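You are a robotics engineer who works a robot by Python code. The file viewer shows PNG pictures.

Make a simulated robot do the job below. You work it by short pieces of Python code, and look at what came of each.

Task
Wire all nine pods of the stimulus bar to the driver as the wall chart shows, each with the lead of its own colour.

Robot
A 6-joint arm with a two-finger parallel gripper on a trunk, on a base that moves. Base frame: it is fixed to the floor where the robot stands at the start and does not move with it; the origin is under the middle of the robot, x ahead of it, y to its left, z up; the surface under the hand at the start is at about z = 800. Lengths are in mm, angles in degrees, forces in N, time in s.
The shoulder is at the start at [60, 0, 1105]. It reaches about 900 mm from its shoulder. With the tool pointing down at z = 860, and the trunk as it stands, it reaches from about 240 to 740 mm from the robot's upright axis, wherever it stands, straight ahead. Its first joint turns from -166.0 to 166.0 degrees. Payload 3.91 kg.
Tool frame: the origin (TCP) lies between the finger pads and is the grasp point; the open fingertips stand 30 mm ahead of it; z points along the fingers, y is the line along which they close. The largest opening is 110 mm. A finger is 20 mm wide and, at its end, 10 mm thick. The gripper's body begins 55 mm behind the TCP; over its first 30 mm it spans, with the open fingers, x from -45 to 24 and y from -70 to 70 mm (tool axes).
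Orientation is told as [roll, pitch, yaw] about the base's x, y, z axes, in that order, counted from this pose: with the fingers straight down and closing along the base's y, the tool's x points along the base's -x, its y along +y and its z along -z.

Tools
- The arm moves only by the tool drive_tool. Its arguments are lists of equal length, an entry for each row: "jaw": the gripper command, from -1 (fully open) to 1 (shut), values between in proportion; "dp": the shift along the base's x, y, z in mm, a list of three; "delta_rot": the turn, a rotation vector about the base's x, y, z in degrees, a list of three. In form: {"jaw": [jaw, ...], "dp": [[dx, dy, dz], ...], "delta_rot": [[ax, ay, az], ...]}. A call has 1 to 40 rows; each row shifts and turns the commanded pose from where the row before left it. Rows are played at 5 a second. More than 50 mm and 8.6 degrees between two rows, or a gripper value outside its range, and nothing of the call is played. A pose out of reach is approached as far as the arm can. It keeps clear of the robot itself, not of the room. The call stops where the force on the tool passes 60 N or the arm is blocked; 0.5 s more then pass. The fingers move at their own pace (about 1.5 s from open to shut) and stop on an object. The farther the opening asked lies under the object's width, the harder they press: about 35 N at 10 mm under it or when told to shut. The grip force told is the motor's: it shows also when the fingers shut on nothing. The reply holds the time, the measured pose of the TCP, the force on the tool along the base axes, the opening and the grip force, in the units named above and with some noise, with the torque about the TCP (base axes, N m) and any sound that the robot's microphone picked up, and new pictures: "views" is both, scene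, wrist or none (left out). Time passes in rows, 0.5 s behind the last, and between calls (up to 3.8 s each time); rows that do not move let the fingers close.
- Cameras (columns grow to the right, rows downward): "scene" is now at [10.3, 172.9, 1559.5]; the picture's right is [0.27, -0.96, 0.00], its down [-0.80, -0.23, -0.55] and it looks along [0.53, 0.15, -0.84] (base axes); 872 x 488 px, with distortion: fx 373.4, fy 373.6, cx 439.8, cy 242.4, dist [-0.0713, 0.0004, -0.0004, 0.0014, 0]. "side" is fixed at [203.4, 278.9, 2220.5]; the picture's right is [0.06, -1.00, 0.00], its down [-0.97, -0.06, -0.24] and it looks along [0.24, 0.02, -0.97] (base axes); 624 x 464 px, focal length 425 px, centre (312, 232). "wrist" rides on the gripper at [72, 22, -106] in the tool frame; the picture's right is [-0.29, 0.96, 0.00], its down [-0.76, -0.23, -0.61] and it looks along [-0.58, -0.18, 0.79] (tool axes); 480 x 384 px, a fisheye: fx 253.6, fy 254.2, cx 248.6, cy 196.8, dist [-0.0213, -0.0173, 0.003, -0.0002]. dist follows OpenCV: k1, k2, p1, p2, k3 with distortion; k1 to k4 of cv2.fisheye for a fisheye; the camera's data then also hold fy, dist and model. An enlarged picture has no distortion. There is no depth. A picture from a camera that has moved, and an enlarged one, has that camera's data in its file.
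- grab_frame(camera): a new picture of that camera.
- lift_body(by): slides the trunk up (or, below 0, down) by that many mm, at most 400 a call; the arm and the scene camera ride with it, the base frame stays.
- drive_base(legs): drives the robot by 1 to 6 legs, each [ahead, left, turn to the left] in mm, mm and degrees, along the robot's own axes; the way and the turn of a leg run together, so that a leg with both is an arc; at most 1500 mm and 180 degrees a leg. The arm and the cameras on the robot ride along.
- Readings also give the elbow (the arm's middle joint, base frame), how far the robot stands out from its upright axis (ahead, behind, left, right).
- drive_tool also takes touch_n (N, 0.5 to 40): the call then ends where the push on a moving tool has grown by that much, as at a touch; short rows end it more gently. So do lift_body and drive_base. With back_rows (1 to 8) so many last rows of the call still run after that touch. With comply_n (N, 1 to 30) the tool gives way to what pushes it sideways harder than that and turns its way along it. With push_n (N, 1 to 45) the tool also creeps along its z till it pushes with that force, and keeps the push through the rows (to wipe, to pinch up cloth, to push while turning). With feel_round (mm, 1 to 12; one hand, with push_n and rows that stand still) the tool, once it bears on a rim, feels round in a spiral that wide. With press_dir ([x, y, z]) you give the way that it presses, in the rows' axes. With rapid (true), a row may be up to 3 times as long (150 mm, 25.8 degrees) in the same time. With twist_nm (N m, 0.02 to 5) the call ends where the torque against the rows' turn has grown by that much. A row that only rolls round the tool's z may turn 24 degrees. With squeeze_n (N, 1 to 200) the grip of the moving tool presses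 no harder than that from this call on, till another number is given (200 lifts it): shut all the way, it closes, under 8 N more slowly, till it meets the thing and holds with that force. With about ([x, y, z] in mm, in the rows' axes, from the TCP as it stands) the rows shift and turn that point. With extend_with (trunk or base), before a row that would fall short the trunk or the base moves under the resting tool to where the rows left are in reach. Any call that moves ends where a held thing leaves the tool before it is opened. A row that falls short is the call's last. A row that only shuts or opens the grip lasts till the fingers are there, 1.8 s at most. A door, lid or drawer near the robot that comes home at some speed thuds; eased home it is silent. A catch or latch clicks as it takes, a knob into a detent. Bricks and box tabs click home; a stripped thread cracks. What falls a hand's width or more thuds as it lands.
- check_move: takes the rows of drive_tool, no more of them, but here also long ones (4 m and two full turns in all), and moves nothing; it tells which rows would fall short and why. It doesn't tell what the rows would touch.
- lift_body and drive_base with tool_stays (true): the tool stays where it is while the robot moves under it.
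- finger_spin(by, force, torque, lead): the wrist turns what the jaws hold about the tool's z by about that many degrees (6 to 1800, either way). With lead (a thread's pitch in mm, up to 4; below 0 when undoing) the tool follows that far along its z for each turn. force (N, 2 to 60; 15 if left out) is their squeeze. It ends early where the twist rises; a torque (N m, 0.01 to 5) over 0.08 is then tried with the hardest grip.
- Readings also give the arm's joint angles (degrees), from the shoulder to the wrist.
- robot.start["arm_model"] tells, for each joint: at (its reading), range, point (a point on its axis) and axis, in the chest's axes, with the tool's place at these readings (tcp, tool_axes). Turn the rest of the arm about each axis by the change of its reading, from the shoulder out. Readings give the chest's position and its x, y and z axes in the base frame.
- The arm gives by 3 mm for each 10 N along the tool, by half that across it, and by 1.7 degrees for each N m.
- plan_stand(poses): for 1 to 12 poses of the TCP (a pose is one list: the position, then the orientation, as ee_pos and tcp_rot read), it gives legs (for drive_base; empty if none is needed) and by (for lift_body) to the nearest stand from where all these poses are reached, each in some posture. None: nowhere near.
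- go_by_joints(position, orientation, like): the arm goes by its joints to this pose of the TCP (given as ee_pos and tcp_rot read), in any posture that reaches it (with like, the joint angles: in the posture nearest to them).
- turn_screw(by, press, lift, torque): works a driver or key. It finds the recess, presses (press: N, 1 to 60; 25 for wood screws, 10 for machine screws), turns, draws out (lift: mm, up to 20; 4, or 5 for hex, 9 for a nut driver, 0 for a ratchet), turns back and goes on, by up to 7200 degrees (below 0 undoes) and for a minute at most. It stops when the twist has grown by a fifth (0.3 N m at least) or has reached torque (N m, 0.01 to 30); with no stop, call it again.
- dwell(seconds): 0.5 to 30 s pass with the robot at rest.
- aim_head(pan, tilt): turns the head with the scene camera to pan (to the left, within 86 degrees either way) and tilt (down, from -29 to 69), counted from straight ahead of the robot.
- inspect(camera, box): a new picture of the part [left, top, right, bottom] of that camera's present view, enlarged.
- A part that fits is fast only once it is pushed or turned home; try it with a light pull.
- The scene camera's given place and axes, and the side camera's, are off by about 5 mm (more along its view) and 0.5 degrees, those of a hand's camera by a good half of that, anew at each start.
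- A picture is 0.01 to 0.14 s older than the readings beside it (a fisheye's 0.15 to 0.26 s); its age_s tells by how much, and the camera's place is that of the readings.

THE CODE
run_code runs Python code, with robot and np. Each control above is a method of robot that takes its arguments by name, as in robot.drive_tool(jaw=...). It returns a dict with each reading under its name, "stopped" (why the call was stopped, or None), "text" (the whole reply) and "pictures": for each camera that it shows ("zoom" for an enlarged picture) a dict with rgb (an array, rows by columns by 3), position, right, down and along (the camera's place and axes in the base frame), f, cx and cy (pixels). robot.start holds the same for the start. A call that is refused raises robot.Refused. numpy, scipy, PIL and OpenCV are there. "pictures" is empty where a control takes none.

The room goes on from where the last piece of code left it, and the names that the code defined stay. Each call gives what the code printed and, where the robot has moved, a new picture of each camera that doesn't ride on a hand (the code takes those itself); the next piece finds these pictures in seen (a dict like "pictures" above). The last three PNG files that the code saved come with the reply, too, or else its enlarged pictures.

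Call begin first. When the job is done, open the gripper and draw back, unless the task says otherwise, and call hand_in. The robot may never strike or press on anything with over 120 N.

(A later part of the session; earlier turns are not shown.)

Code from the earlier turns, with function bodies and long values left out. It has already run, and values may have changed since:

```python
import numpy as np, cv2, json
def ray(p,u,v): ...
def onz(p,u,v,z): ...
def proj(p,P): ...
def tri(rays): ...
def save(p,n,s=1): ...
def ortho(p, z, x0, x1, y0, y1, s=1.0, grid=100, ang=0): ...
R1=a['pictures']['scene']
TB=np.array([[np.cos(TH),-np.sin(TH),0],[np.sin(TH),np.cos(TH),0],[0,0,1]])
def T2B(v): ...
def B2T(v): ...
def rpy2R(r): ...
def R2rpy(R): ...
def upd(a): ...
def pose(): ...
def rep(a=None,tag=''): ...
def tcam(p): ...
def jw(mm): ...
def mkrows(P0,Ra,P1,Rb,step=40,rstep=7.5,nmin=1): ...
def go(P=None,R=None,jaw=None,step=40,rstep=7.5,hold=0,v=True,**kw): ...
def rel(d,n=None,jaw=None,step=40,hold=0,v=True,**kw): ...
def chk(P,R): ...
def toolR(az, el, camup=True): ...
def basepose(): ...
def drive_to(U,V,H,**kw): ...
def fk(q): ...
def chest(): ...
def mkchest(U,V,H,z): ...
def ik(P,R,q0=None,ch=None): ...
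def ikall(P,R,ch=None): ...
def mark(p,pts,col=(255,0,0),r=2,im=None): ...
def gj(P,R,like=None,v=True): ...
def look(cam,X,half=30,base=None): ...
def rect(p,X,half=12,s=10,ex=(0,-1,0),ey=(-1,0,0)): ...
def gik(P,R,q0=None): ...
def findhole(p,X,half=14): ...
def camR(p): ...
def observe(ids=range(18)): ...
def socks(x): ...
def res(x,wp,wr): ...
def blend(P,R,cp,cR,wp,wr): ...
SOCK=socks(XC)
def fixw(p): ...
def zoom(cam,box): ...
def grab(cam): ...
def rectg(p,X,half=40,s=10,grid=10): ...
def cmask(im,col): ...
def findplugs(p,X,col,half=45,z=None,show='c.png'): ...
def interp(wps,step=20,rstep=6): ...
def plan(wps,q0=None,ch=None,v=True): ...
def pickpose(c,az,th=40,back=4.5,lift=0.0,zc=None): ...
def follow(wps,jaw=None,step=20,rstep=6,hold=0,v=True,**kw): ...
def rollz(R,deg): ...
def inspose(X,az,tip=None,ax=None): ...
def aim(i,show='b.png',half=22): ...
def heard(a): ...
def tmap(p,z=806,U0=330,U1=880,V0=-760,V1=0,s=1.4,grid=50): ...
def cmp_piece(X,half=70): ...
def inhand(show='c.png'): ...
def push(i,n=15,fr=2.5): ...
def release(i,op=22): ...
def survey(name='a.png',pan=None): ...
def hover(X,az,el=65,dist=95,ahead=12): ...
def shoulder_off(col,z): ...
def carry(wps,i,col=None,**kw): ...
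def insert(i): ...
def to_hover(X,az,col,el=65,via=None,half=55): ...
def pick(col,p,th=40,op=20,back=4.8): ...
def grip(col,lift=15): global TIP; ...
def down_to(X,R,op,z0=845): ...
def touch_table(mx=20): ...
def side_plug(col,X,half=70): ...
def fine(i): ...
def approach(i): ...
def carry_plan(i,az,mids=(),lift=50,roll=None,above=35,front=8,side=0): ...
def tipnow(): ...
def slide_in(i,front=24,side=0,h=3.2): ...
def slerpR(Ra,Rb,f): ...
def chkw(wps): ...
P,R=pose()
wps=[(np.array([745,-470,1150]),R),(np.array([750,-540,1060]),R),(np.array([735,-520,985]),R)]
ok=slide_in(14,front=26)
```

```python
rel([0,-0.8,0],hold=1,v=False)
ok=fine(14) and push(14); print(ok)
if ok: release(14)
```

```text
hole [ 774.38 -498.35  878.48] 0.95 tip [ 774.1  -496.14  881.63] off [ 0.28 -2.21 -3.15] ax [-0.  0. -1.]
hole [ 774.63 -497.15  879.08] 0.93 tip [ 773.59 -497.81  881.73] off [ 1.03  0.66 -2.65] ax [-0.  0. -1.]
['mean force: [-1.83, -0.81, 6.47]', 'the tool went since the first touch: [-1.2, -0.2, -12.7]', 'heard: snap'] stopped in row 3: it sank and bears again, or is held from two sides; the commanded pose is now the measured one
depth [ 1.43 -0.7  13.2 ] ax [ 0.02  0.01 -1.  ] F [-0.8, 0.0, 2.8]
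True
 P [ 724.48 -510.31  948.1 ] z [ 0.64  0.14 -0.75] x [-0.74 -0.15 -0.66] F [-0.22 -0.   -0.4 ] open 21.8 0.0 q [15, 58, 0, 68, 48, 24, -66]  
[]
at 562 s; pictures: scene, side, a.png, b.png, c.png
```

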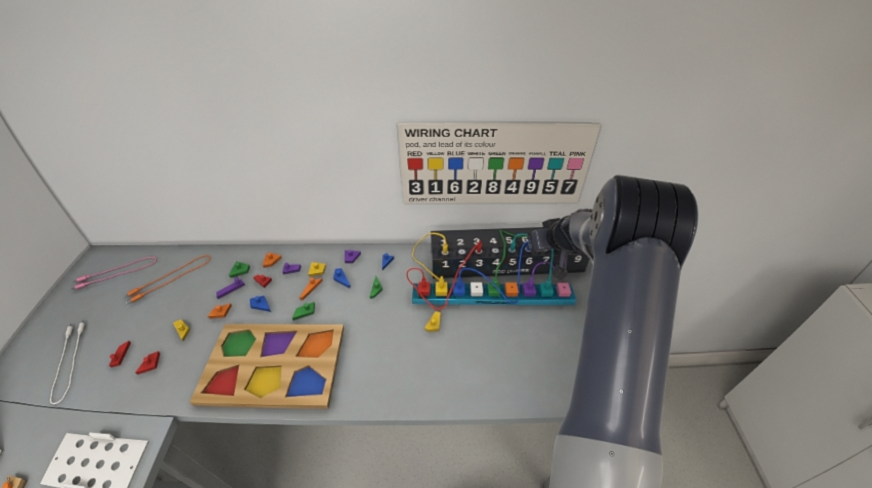

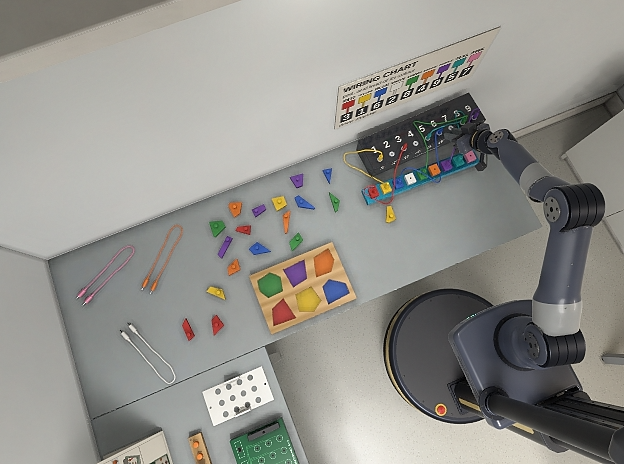

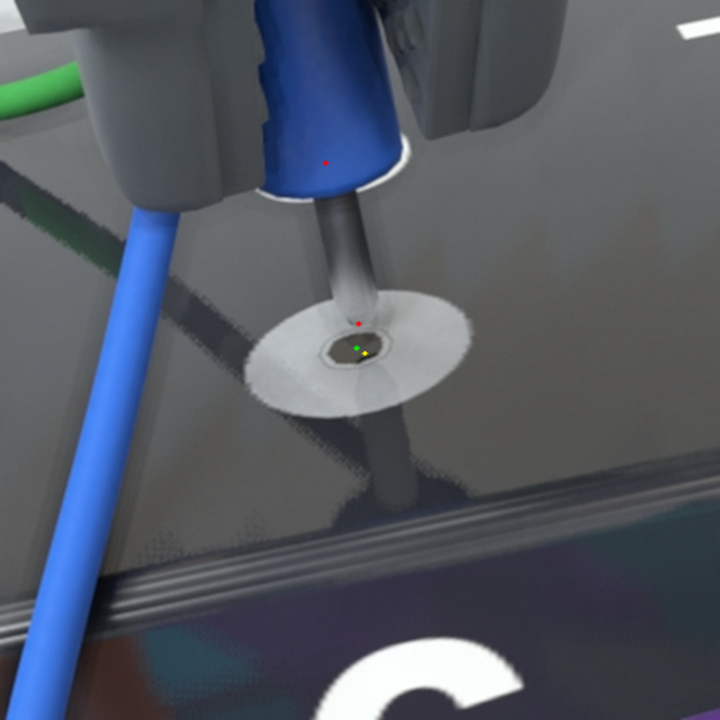

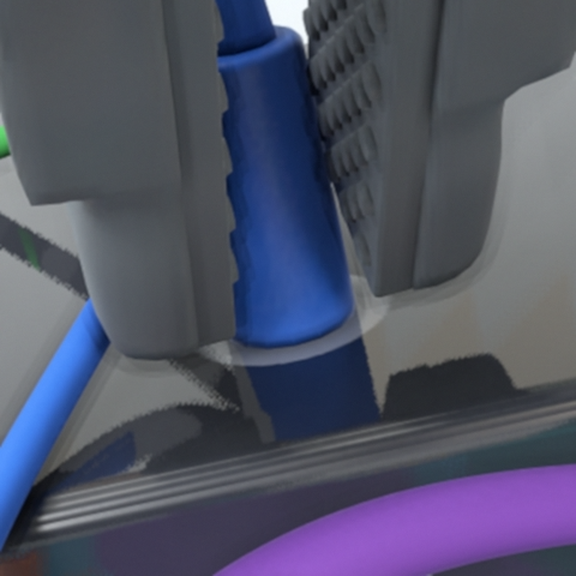

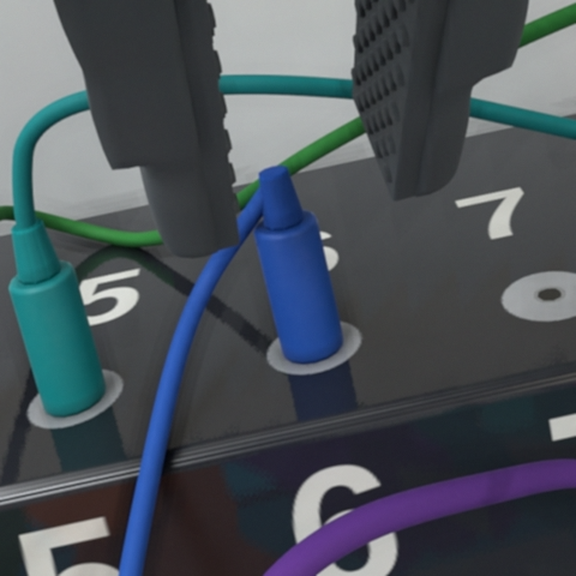

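```python
P,R=pose()
follow([(P+[-15,0,45],R),(np.array([560,-500,1080]),toolR(0,70,False)),(np.array([420,-560,1150]),toolR(0,90,False))],step=25,hold=1)
survey('c.png')
z=zoom('side',[30,170,330,440]); save(ortho(z,802,250,900,150,950,1.4,50),'a.png')
a=upd(robot.aim_head(pan=55,tilt=55)); L2=tcam(a['pictures']['scene'])
print(robot.plan_stand(poses=[T2B([790,650,830]).tolist()+R2rpy(TB@toolR(50,40,False)).tolist()])['text'])
print(robot.plan_stand(poses=[T2B([790,650,830]).tolist()+R2rpy(TB@toolR(50,90,False)).tolist()])['text'])
```

```text
P [ 417.74 -558.77 1152.1 ] z [ 0.01  0.   -1.  ] x [-1.    0.   -0.01] F [-0.67 -0.24 -0.6 ] open 21.8 0.1 q [24, 16, 0, 87, 0, 77, -24]  
legs: [[375.0, 375.0, 0.0], [0.0, 0.0, 15.0]]
by: 0.0
legs: None
by: None
at 568 s; pictures: scene, side, c.png, a.png
```

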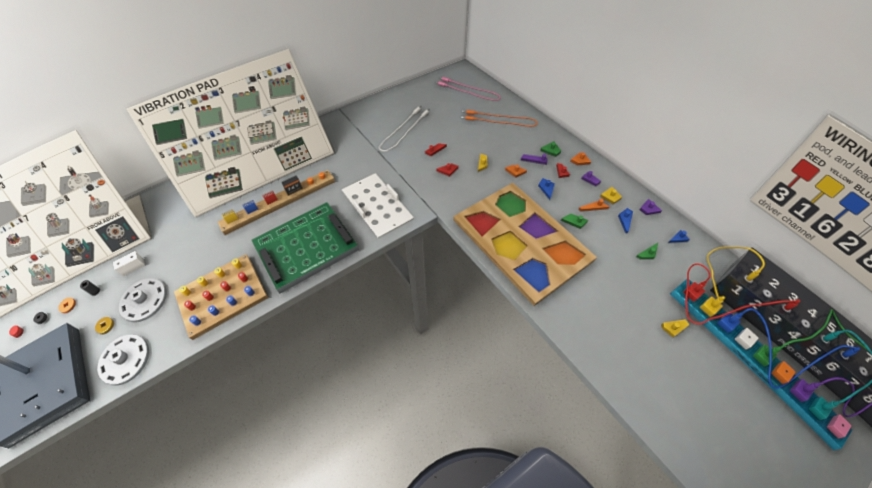

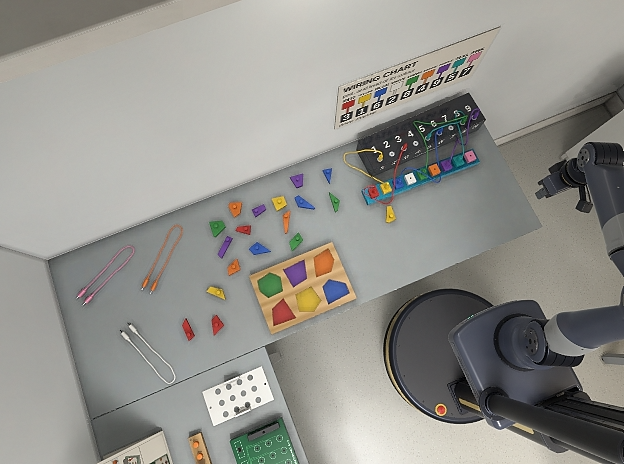

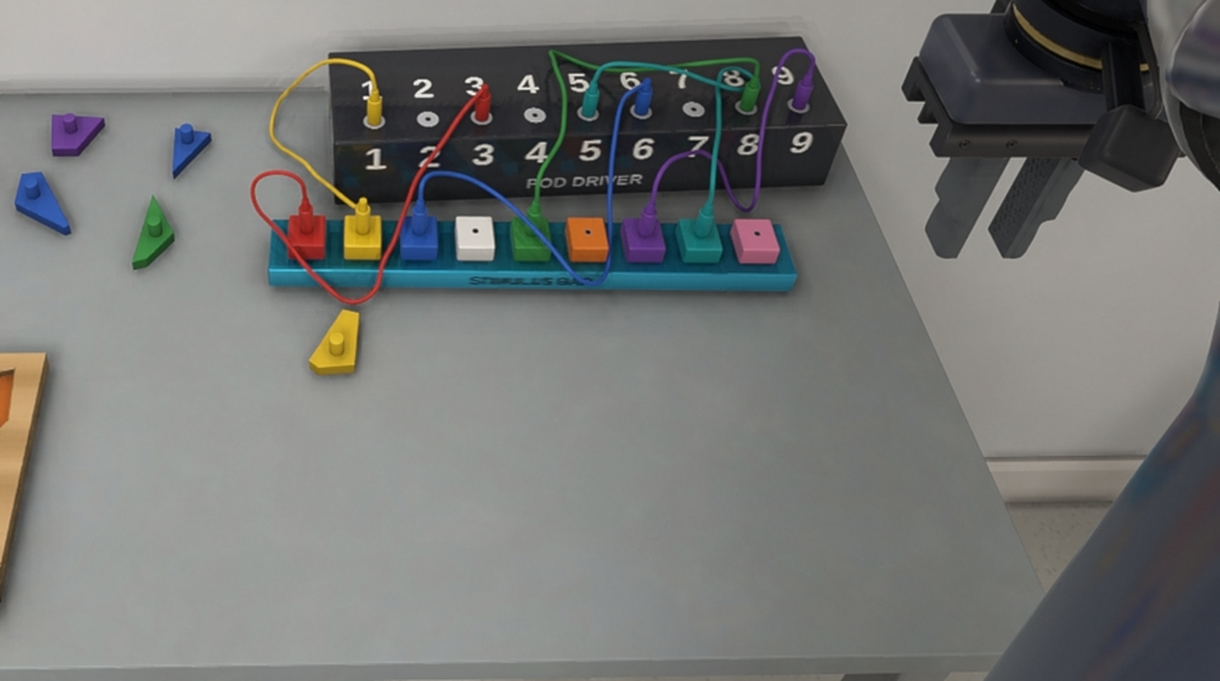

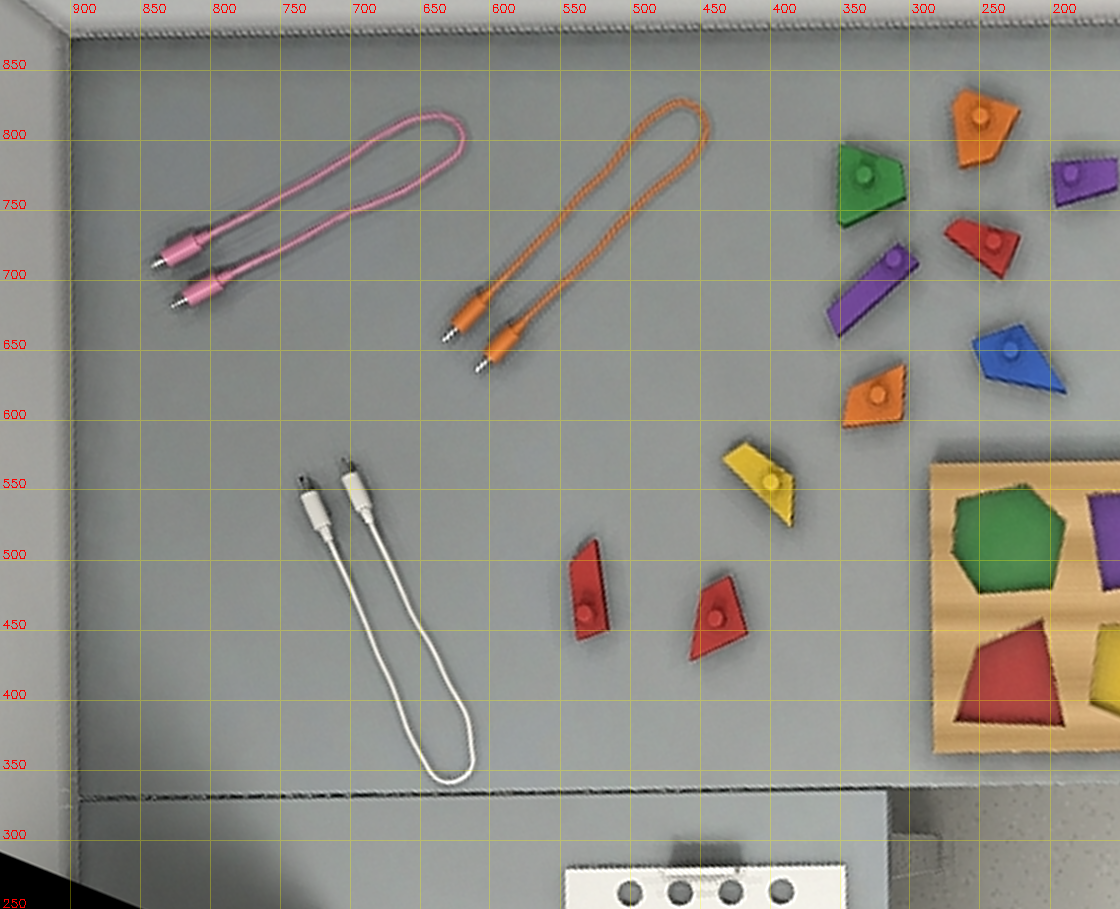

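```python
print(onz(tcam(R1),430,170,0),onz(tcam(R1),480,215,0),onz(L2,421,333,0))
Pq=np.array([330,-760,900]); Rq=toolR(150,40,True)
print(ikall(Pq,Rq))
wps=[(np.array([380,-720,1000]),toolR(160,60,True)),(Pq,Rq)]
r=plan([pose()]+wps)
if r['err']<1 and chkw(wps):
    follow(wps,step=25,hold=2,jaw=-1); W1=grab('wrist'); save(W1['rgb'],'a.png',2)
```

```text
[  -91.54 -1525.39     0.  ] [ -332.34 -1157.53     0.  ] [270.48 363.48   0.  ]
[array([ 47.22,  72.23,   0.  ,  51.95, -13.74, 104.09, -14.86])]
err 0.0 min|q6| 76 jump 6 lowbody 905 umax 477 min [ 24.  16.   0.  52. -14.  76. -24.] max [ 47.  72.   0.  88.   0. 104. -15.] end [ 47.  72.   0.  52. -14. 104. -15.]
every row is in reach
 P [ 333.3  -759.03  900.3 ] z [-0.67  0.38 -0.64] x [-0.56  0.32  0.77] F [-0.37  0.4  -0.4 ] open 110.1 0.1 q [47, 72, 0, 52, -14, 104, -15]
at 572 s; pictures: scene, side, a.png
```

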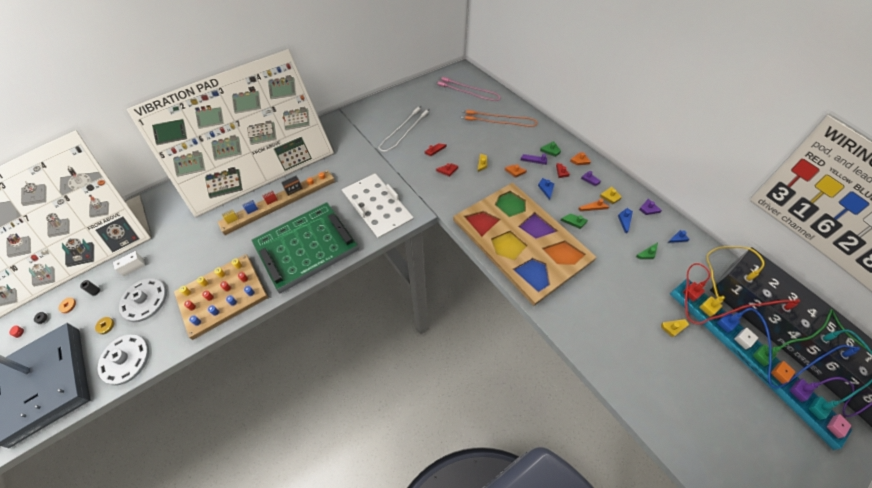

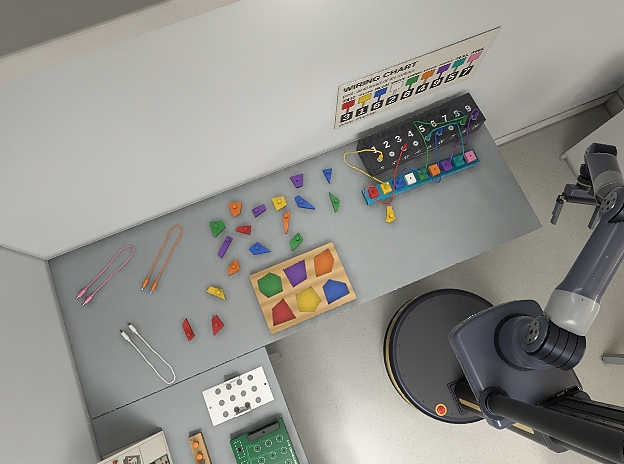

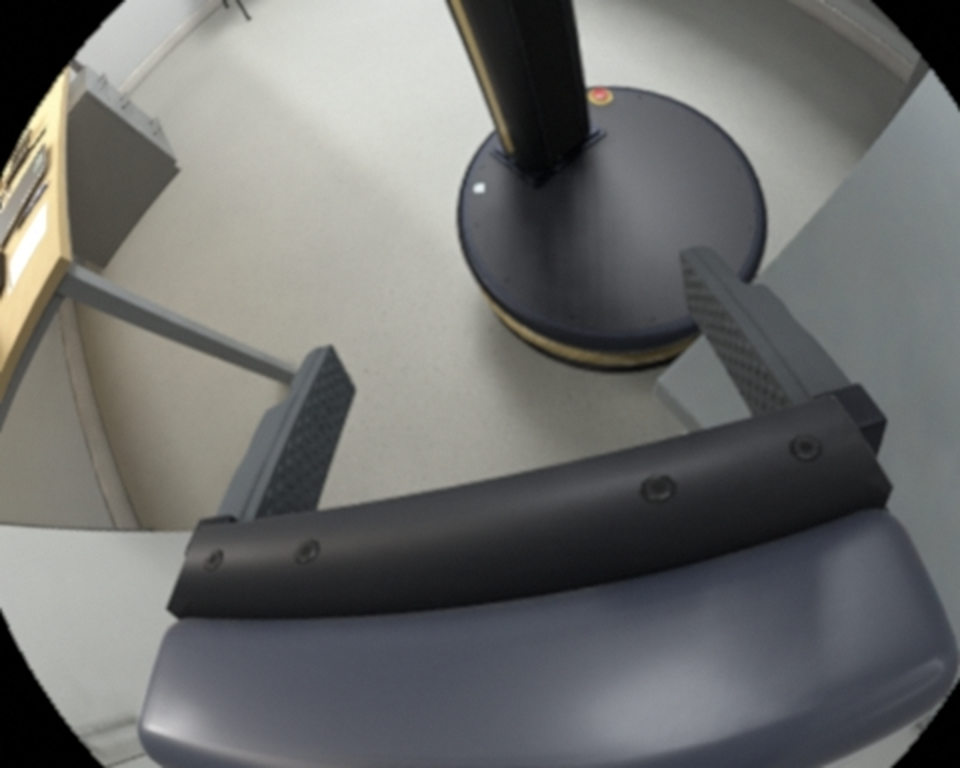

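```python
Pq=np.array([310,-790,900])
wps=[(Pq+[0,0,30],Rq),(Pq+[0,0,30],rollz(Rq,80)),(Pq,rollz(Rq,160))]
r=plan([pose()]+wps)
if r['err']<1 and chkw(wps):
    follow(wps,step=25,hold=2,jaw=-1); W2=grab('wrist'); 
    bp,bh=basepose(); 
    im=W2['rgb'].copy()
    for zz,c in[(940,(255,0,0)),(880,(255,255,0)),(820,(0,255,0))]:
        im=mark(W2,[[bp[0]+u,bp[1]-v,zz] for u in(-150,-100,-50,0,50,100,150) for v in (130,)],c,1,im)
    save(im[::-1,::-1].copy(),'a.png',2)
```

```text
err 0.0 min|q6| 104 jump 8 lowbody 894 umax 460 min [ 47.  70.   0.  49. -16. 104. -19.] max [ 50.  73.   0.  52. -14. 107. 142.] end [ 50.  73.   0.  49. -16. 105. 142.]
every row is in reach
 P [ 308.07 -792.42  901.  ] z [-0.67  0.38 -0.64] x [ 0.69 -0.   -0.72] F [-0.93 -0.33 -0.2 ] open 110.1 0.0 q [51, 73, 0, 49, -17, 105, 142]
at 579 s; pictures: scene, side, a.png
```

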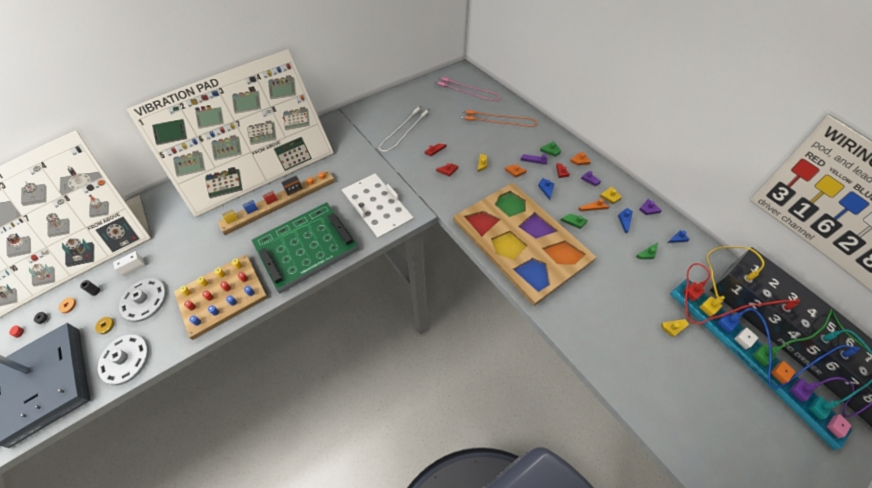

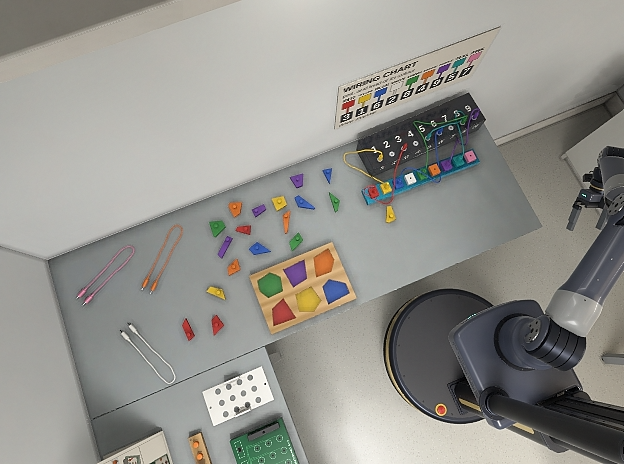

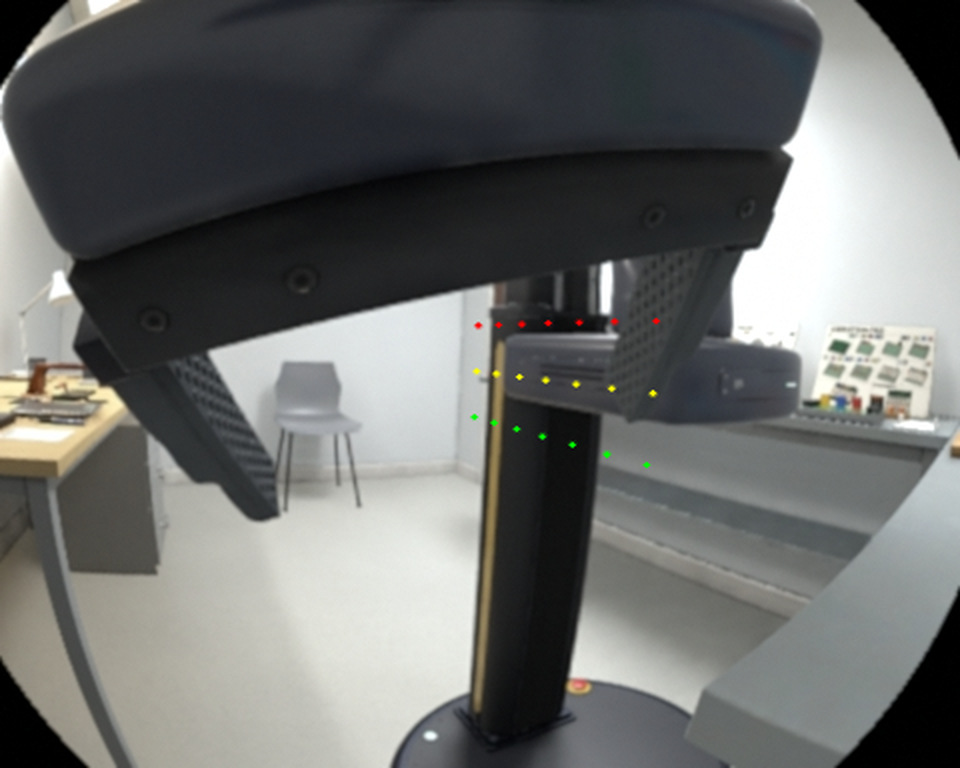

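```python
wps=[(Pq+[0,0,50],rollz(Rq,160)),(Pq+[30,30,110],rollz(toolR(150,55,True),80)),(np.array([400,-650,1100]),toolR(165,75,True)),(np.array([430,-400,1150]),toolR(0,90,False))]
r=plan([pose()]+wps)
if r['err']<1 and chkw(wps):
    follow(wps,step=30,rstep=8,jaw=jw(22))
    a=upd(robot.lift_body(by=44)); print(a['chest position'],a['trunk travel left (down, up)'])
    p,h=basepose(); a=upd(robot.drive_base(legs=[[0,0,float(50-h)]])); print(basepose(),a['stopped'])
    a=drive_to(150,-60,50); rep(); print(chest()[0])
    a=upd(robot.aim_head(pan=20,tilt=62))
```

```text
err 0.0 min|q6| 76 jump 7 lowbody 898 umax 482 min [ -0.  13.   0.  49. -17.  76. -18.] max [ 51.  73.   0.  92.   0. 109. 142.] end [-0. 13.  0. 92. -0. 76. -0.]
every row is in reach
 P [ 431.68 -399.23 1151.6 ] z [ 0. -0. -1.] x [-1. -0.  0.] F [ 0.98  0.2  -1.2 ] open 22.5 0.0 q [0, 12, 0, 91, 0, 76, 0]  
[172.7, -357.5, 1146.7] [-589.0, 1.0]
(array([   3.58, -399.23]), 50.099999999999994) None
base (array([148.25, -63.4 ]), 50.3) None
 P [ 421.89  266.65 1195.6 ] z [ 0. -0. -1.] x [-0.64 -0.77  0.  ] F [ 0.41 -0.31 -0.2 ] open 22.5 0.1 q [0, 13, 0, 91, 0, 76, 0]  
[ 145.74  -63.09 1147.  ]
at 594 s; pictures: scene, side
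```

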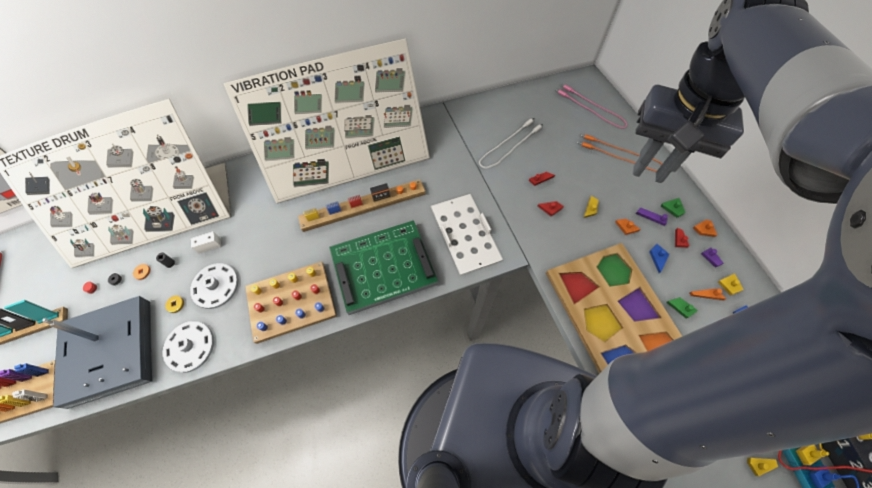

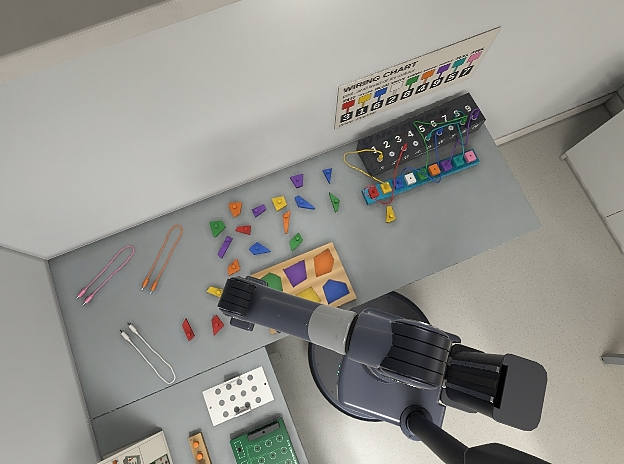

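```python
sc=tcam(seen['scene']); print([onz(sc,u,v,0) for u,v in[(466,335),(477,340)]], onz(L2,416,333,0),onz(L2,427,331,0))
ch=mkchest(300,0,50,1147)
for c,az in[((653,590),135),((677,615),135),((548,697),20),((535,725),20),((693,805),116)]:
    Pp,Rp=pickpose(c,az); print(c,ikall(Pp,Rp,ch))
a=drive_to(300,0,50,touch_n=10); rep(); print(chest()[0],a['text'])
```

```text
[array([255.12, 386.28,   0.  ]), array([291.25, 350.1 ,   0.  ])] [252.53 376.09   0.  ] [297.2  355.99   0.  ]
(653, 590) [array([   6.47,   87.95,    0.  ,   40.36, -124.01,  -67.48, -121.86]), array([ 6.47, 87.93,  0.  , 40.4 , 55.98, 67.49, 58.14])]
(677, 615) [array([   6.33,   94.17,    0.  ,   25.48, -126.55,  -72.39, -114.27]), array([ 6.33, 94.14,  0.  , 25.54, 53.45, 72.39, 65.72])]
(548, 697) [array([-35.91,  85.77,   0.  ,  45.85, -68.66,  48.66, -65.42]), array([-35.91,  85.78,   0.  ,  45.81, 111.37, -48.65, 114.54])]
(535, 725) [array([-37.3 ,  89.75,   0.  ,  35.94, -63.66,  52.05, -71.89]), array([-37.3 ,  89.77,   0.  ,  35.9 , 116.37, -52.05, 108.07])]
(693, 805) []
base (array([300.95,  -0.85]), 49.900000000000006) None
 P [ 572.61  327.82 1195.5 ] z [ 0. -0. -1.] x [-0.64 -0.77  0.  ] F [ 0.27 -0.13  0.2 ] open 22.5 0.1 q [0, 13, 0, 91, 0, 76, 0]  
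[ 298.12   -0.05 1147.5 ] t: 598.0
ee_pos: [375.7, 542.4, 1195.5]
tcp_rot: [-0.1, 0.1, 75.8]
force: [0.3, 0.0, 0.2]
ft_torque: [-0.01, 0.0, -0.01]
opening: 22.5
gripper_force: 0.1
joint angles: [0.1, 12.6, 0.0, 91.1, 0.0, 76.3, -0.2]
elbow: [298.2, 232.3, 1510.2]
trunk travel left (down, up): [-588.0, 2.0]
robot x, y, heading: [272.0, 128.8, 75.4]
stands out: [475.0, 296.0, 296.0, 296.0]
chest position: [269.1, 128.3, 1147.5]
chest axes: [[0.2492, 0.9685, -0.0003], [-0.9685, 0.2492, -0.0005], [-0.0004, 0.0005, 1.0]]
head pan, tilt: [19.9, 62.0]
at 598 s; pictures: scene, side
```

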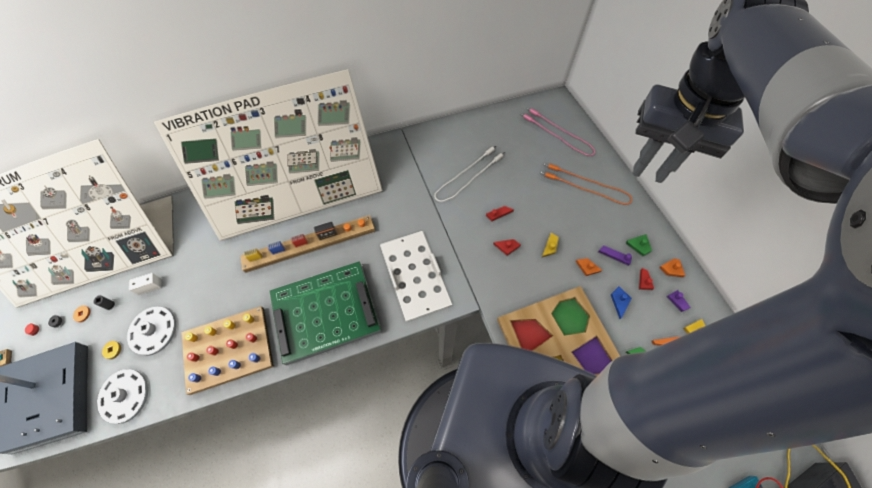

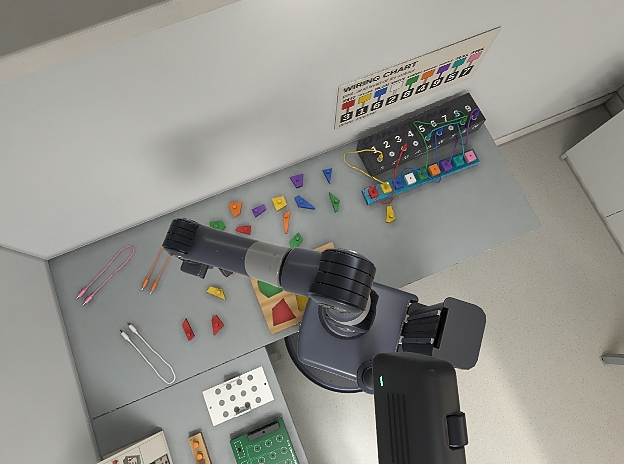

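```python
pl=to_hover([660,600],135,'orange',via=[(np.array([660,480,1080]),toolR(135,80,True))])
pl=sorted(pl,key=lambda o:o['c'][1])
ok=pick('orange',pl[0]) and grip('orange'); print(ok)
```

```text
err 0.0 min|q6| 62 jump 8 lowbody 931 umax 793 min [-0. 12.  0. 44. -0. 62. -0.] max [ 4. 75.  0. 91. 28. 76. 91.] end [ 3. 75.  0. 44. 28. 62. 78.]
plug [677.43 616.12 806.  ] az 136.7 L 27.1 W 12.5
plug [655.84 593.03 806.  ] az 136.7 L 27.2 W 12.5
err 0.0 min|q6| 62 jump 7 lowbody 848 umax 793 min [ 3. 75.  0. 38. 28. 62. 60.] max [ 7. 87.  0. 45. 54. 71. 78.] end [ 7. 87.  0. 38. 54. 70. 60.]
resid [ -0.79  -1.17 -18.51]
corner [659.8  590.38 800.5 ] True off 1.85
corner [658.67 591.44 799.83] True off -0.25
 P [670.33 578.69 842.3 ] z [-0.56  0.52 -0.64] x [-0.47  0.44  0.77] F [-0.35 -0.27  0.5 ] open 10.4 35.3 q [6, 88, 0, 38, 54, 70, 60]  
held off -0.15
True
at 614 s; pictures: scene, side, a.png, c.png, b.png
```

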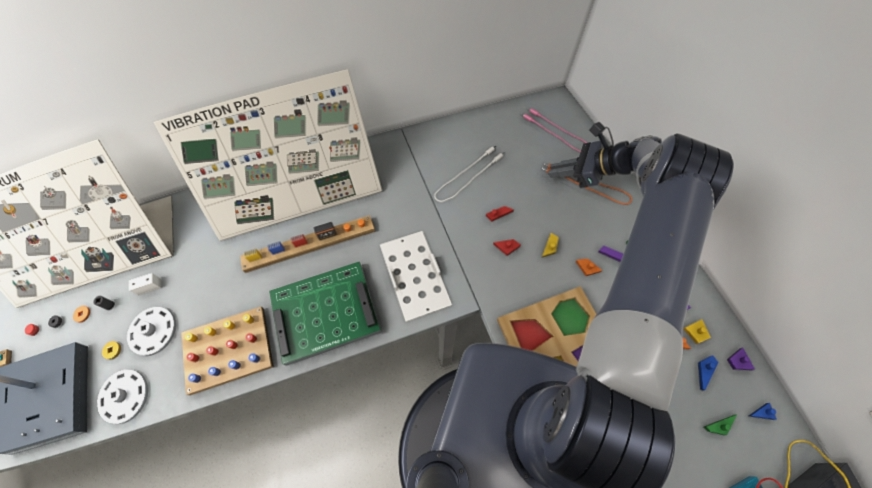

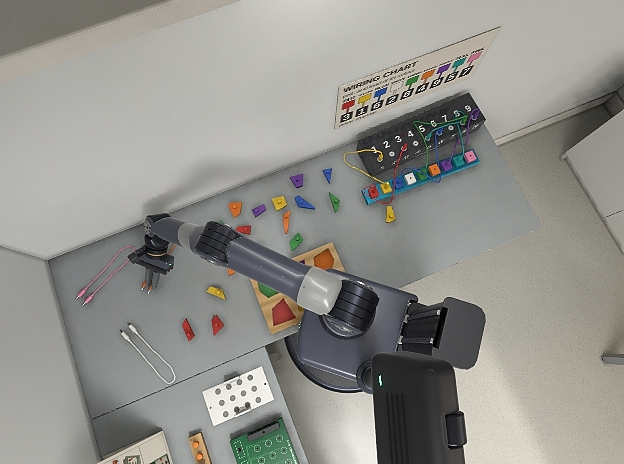

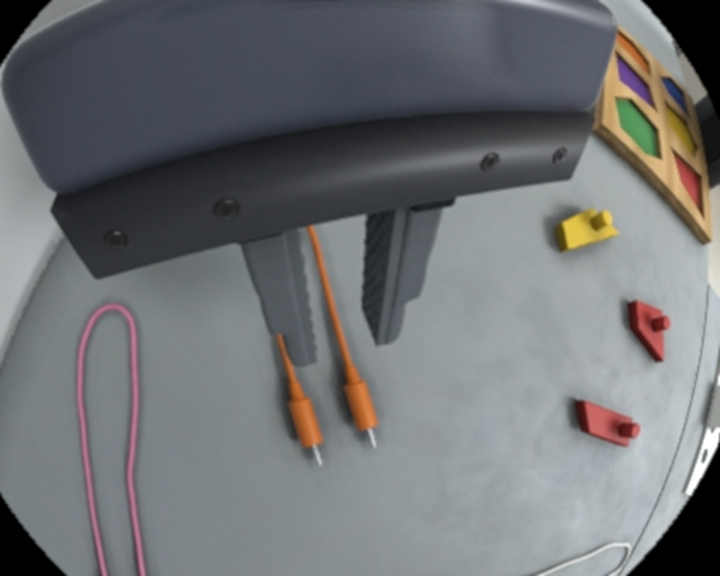

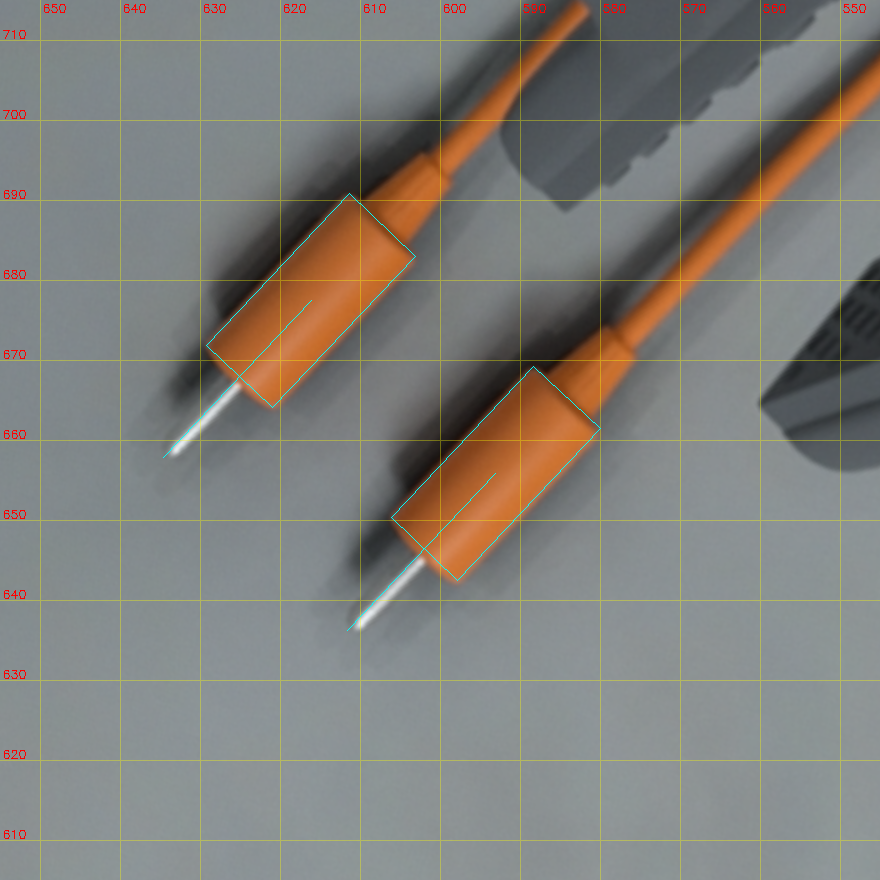

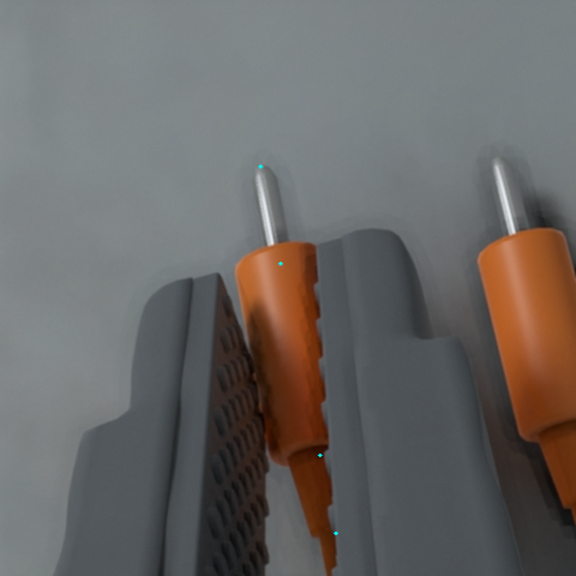

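```python
P,R=pose(); Rh=toolR(50,55,False)
wps=[(P+[0,0,40],R),(np.array([690,565,1030]),slerpR(R,Rh,.4)),(np.array([670,565,1250]),slerpR(R,Rh,.9)),(np.array([660,555,1345]),Rh)]
r=plan([pose()]+wps+[(np.array([580,335,1345]),Rh)])
if r['err']<1 and r['jump']<30 and chkw(wps):
    follow(wps,step=12,rstep=5,hold=5)
    upd(robot.aim_head(pan=0,tilt=50))
    save(zoom('side',[40,190,280,400]),'b.png',1.3); z=inhand('a.png'); print(shoulder_off('orange',z))
```

```text
err 0.0 min|q6| 60 jump 7 lowbody 847 umax 788 min [-9. -7.  0. 38. -6. 60. -0.] max [ 7. 88.  0. 91. 54. 71. 61.] end [ 0. -7.  0. 91.  0. 61. -0.]
every row is in reach
 P [ 658.74  557.18 1346.8 ] z [ 0.36  0.44 -0.82] x [-0.53 -0.63 -0.57] F [-0.44 -0.23  0.8 ] open 10.4 35.3 q [-9, 30, 0, 49, -6, 67, 10]  
-0.25
at 626 s; pictures: scene, side, b.png, a.png
```

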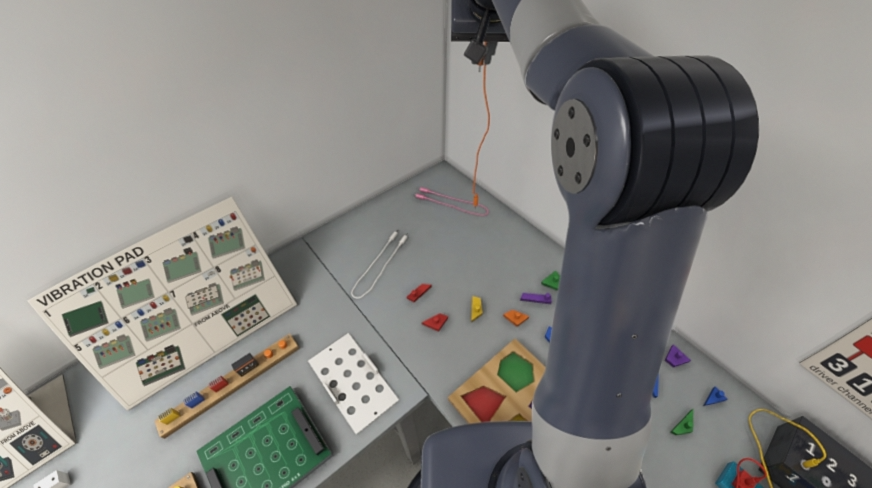

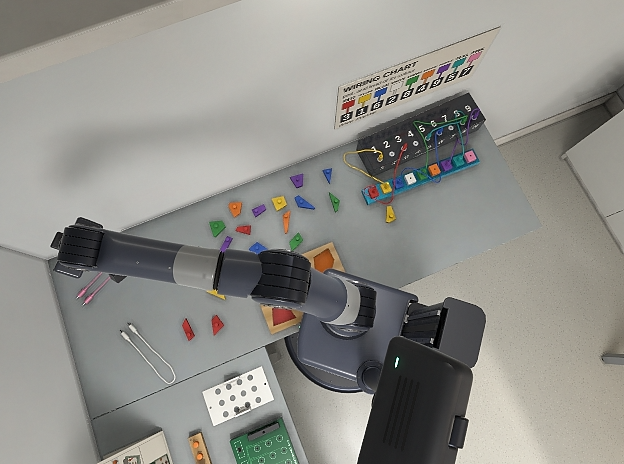

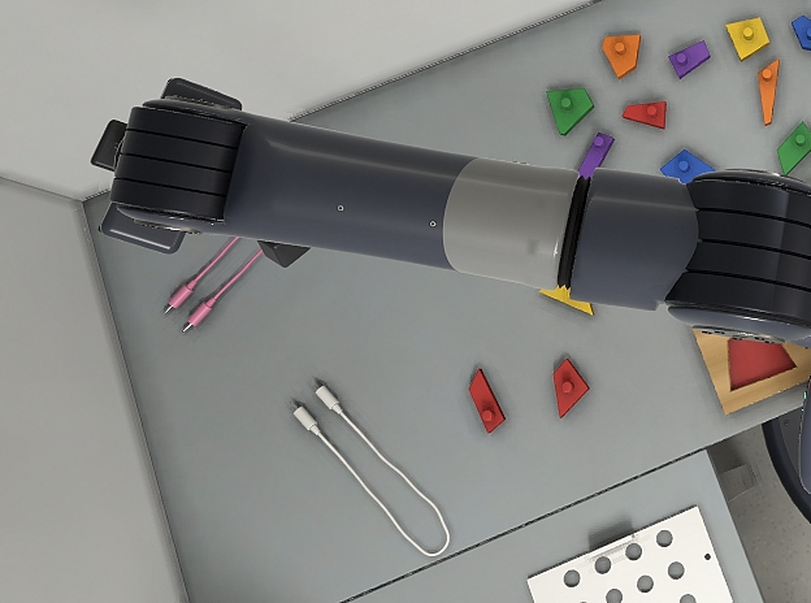

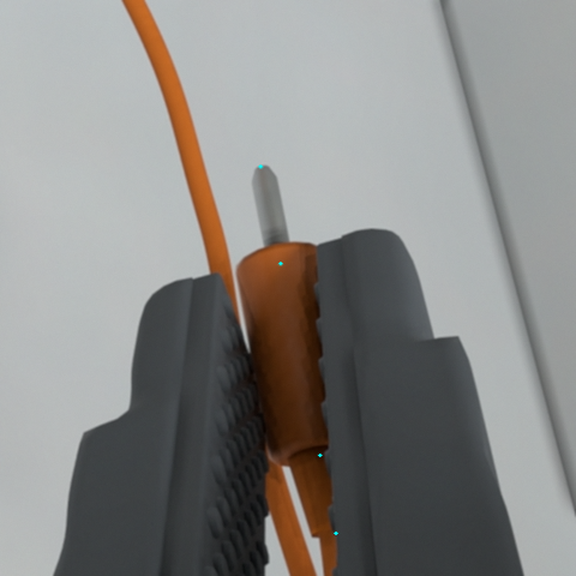

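```python
def hang_z(px,fwd=35):
    sc=tcam(seen['scene']); P,R=pose(); h=R[:,2]*[1,1,0]; h/=np.linalg.norm(h)
    X,e=tri([ray(sc,*px),(P+fwd*h,np.array([0,0,1.]))]); print(X,e); return X
X=hang_z((476,209))
if X[2]>880:
    follow([(np.array([580,335,1345]),Rh)],step=12,hold=5)
    a=drive_to(0,-395,50); print(a['stopped'])
    p,h=basepose(); a=upd(robot.drive_base(legs=[[0,0,float(-h)]])); print(basepose(),a['stopped'])
    upd(robot.dwell(seconds=3)); rep()
    a=upd(robot.aim_head(pan=0,tilt=42))
```

```text
[688.03 577.15 937.73] [9.542066598891553, 9.542066598891367]
 P [ 580.5   334.14 1343.5 ] z [ 0.37  0.44 -0.82] x [-0.53 -0.62 -0.58] F [ 0.06 -1.03 -0.5 ] open 10.4 35.0 q [0, -7, 0, 91, 0, 61, 0]  
base (array([   0.69, -393.42]), 50.2) None
None
(array([   1.5 , -398.02]), -0.6999999999999993) None
 P [ 438.67 -405.01 1343.6 ] z [ 0.57 -0.01 -0.82] x [-0.82  0.02 -0.58] F [ 0.37 -0.84 -0.6 ] open 10.4 35.3 q [1, -7, 0, 91, 0, 61, 0]
at 646 s; pictures: scene, side
```

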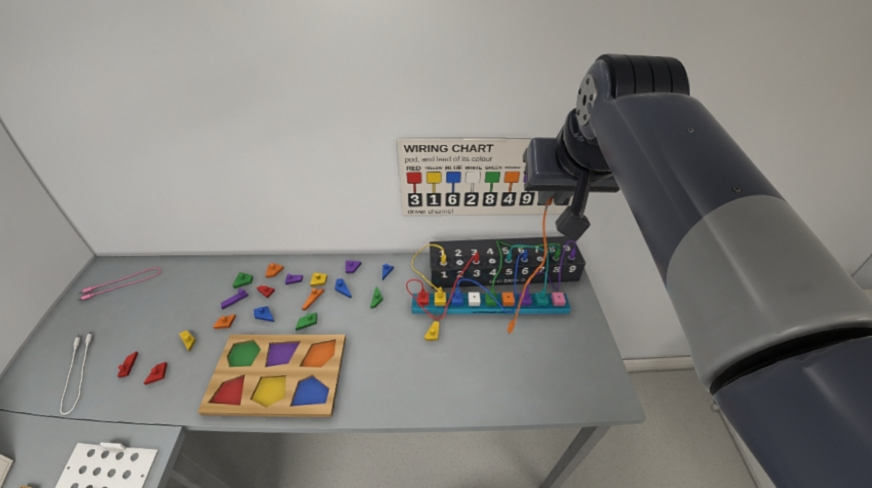

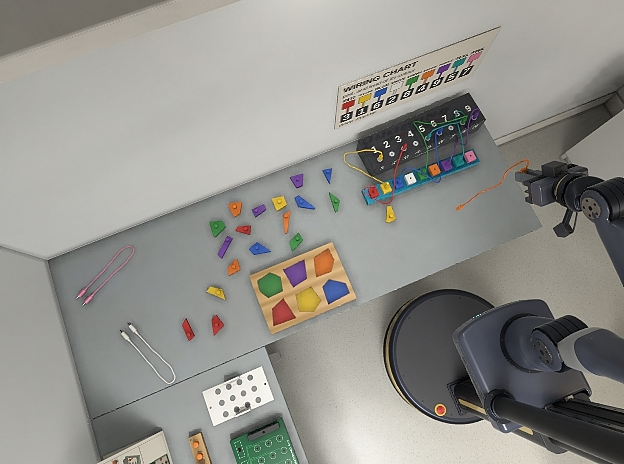

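```python
def lay_and_carry(px_scene,px_side,i,az,col,spot,above=40,front=10):
    X,e=tri([ray(tcam(seen['scene']),*px_scene),ray(tcam(seen['side']),*px_side)]); P,R=pose(); off=X-P; print(X,e,off)
    upd(robot.lift_body(by=-42)); upd(robot.dwell(seconds=1)); P,R=pose()
    tg=np.array([spot[0],spot[1],0])-off*[1,1,0]; tg[2]=P[2]
    follow([(tg,R)],step=10,hold=8)
    zt=800-off[2]+12
    Pi,Ri=inspose(SOCK[i]+[-front,0,above],az); dd=(Pi-tg)*[1,1,0]; L=np.linalg.norm(dd); dd/=L
    wps=[(np.array([tg[0],tg[1],zt]),R),(np.array([tg[0],tg[1],zt-55])+42*dd,slerpR(R,Ri,.3)),(np.array([tg[0],tg[1],1040])+0.68*L*dd,slerpR(R,Ri,.9)),(Pi,Ri)]
    r=plan([pose()]+wps+[inspose(SOCK[i]-[0,0,14],az)])
    if r['err']<1 and r['jump']<30: carry(wps,i,col); survey('a.png')
lay_and_carry((511,333),(457,209),5,24,'orange',(445,-470))
```

```text
[ 498.41 -406.77  932.44] [1.5643142101094032, 1.5643142101093215] [  59.74   -1.77 -411.16]
 P [ 386.21 -467.84 1302.  ] z [ 0.58 -0.01 -0.82] x [-0.82  0.02 -0.58] F [-0.76  0.03 -0.2 ] open 10.4 35.7 q [18, -14, 0, 96, 11, 64, -19]  
err 0.0 min|q6| 23 jump 7 lowbody 896 umax 684 min [  12.  -14.    0.   82.   11.   23. -110.] max [ 18.  60.   0. 112.  81.  64. -19.] end [  12.   60.    0.   82.   81.   23. -110.]
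 P [ 640.49 -450.64  926.9 ] z [ 0.59  0.26 -0.77] x [-0.7  -0.31 -0.64] F [-0.1   0.71 -0.4 ] open 10.4 35.3 q [12, 52, 0, 86, 71, 24, -100]  
shoulder -0.15
hole [ 670.4  -441.75  840.17] 0.94 tip [ 659.93 -442.12  879.02] off [ 10.47   0.37 -38.85] ax [-0. -0. -1.]
at 663 s; pictures: scene, side, c.png, b.png, a.png
```

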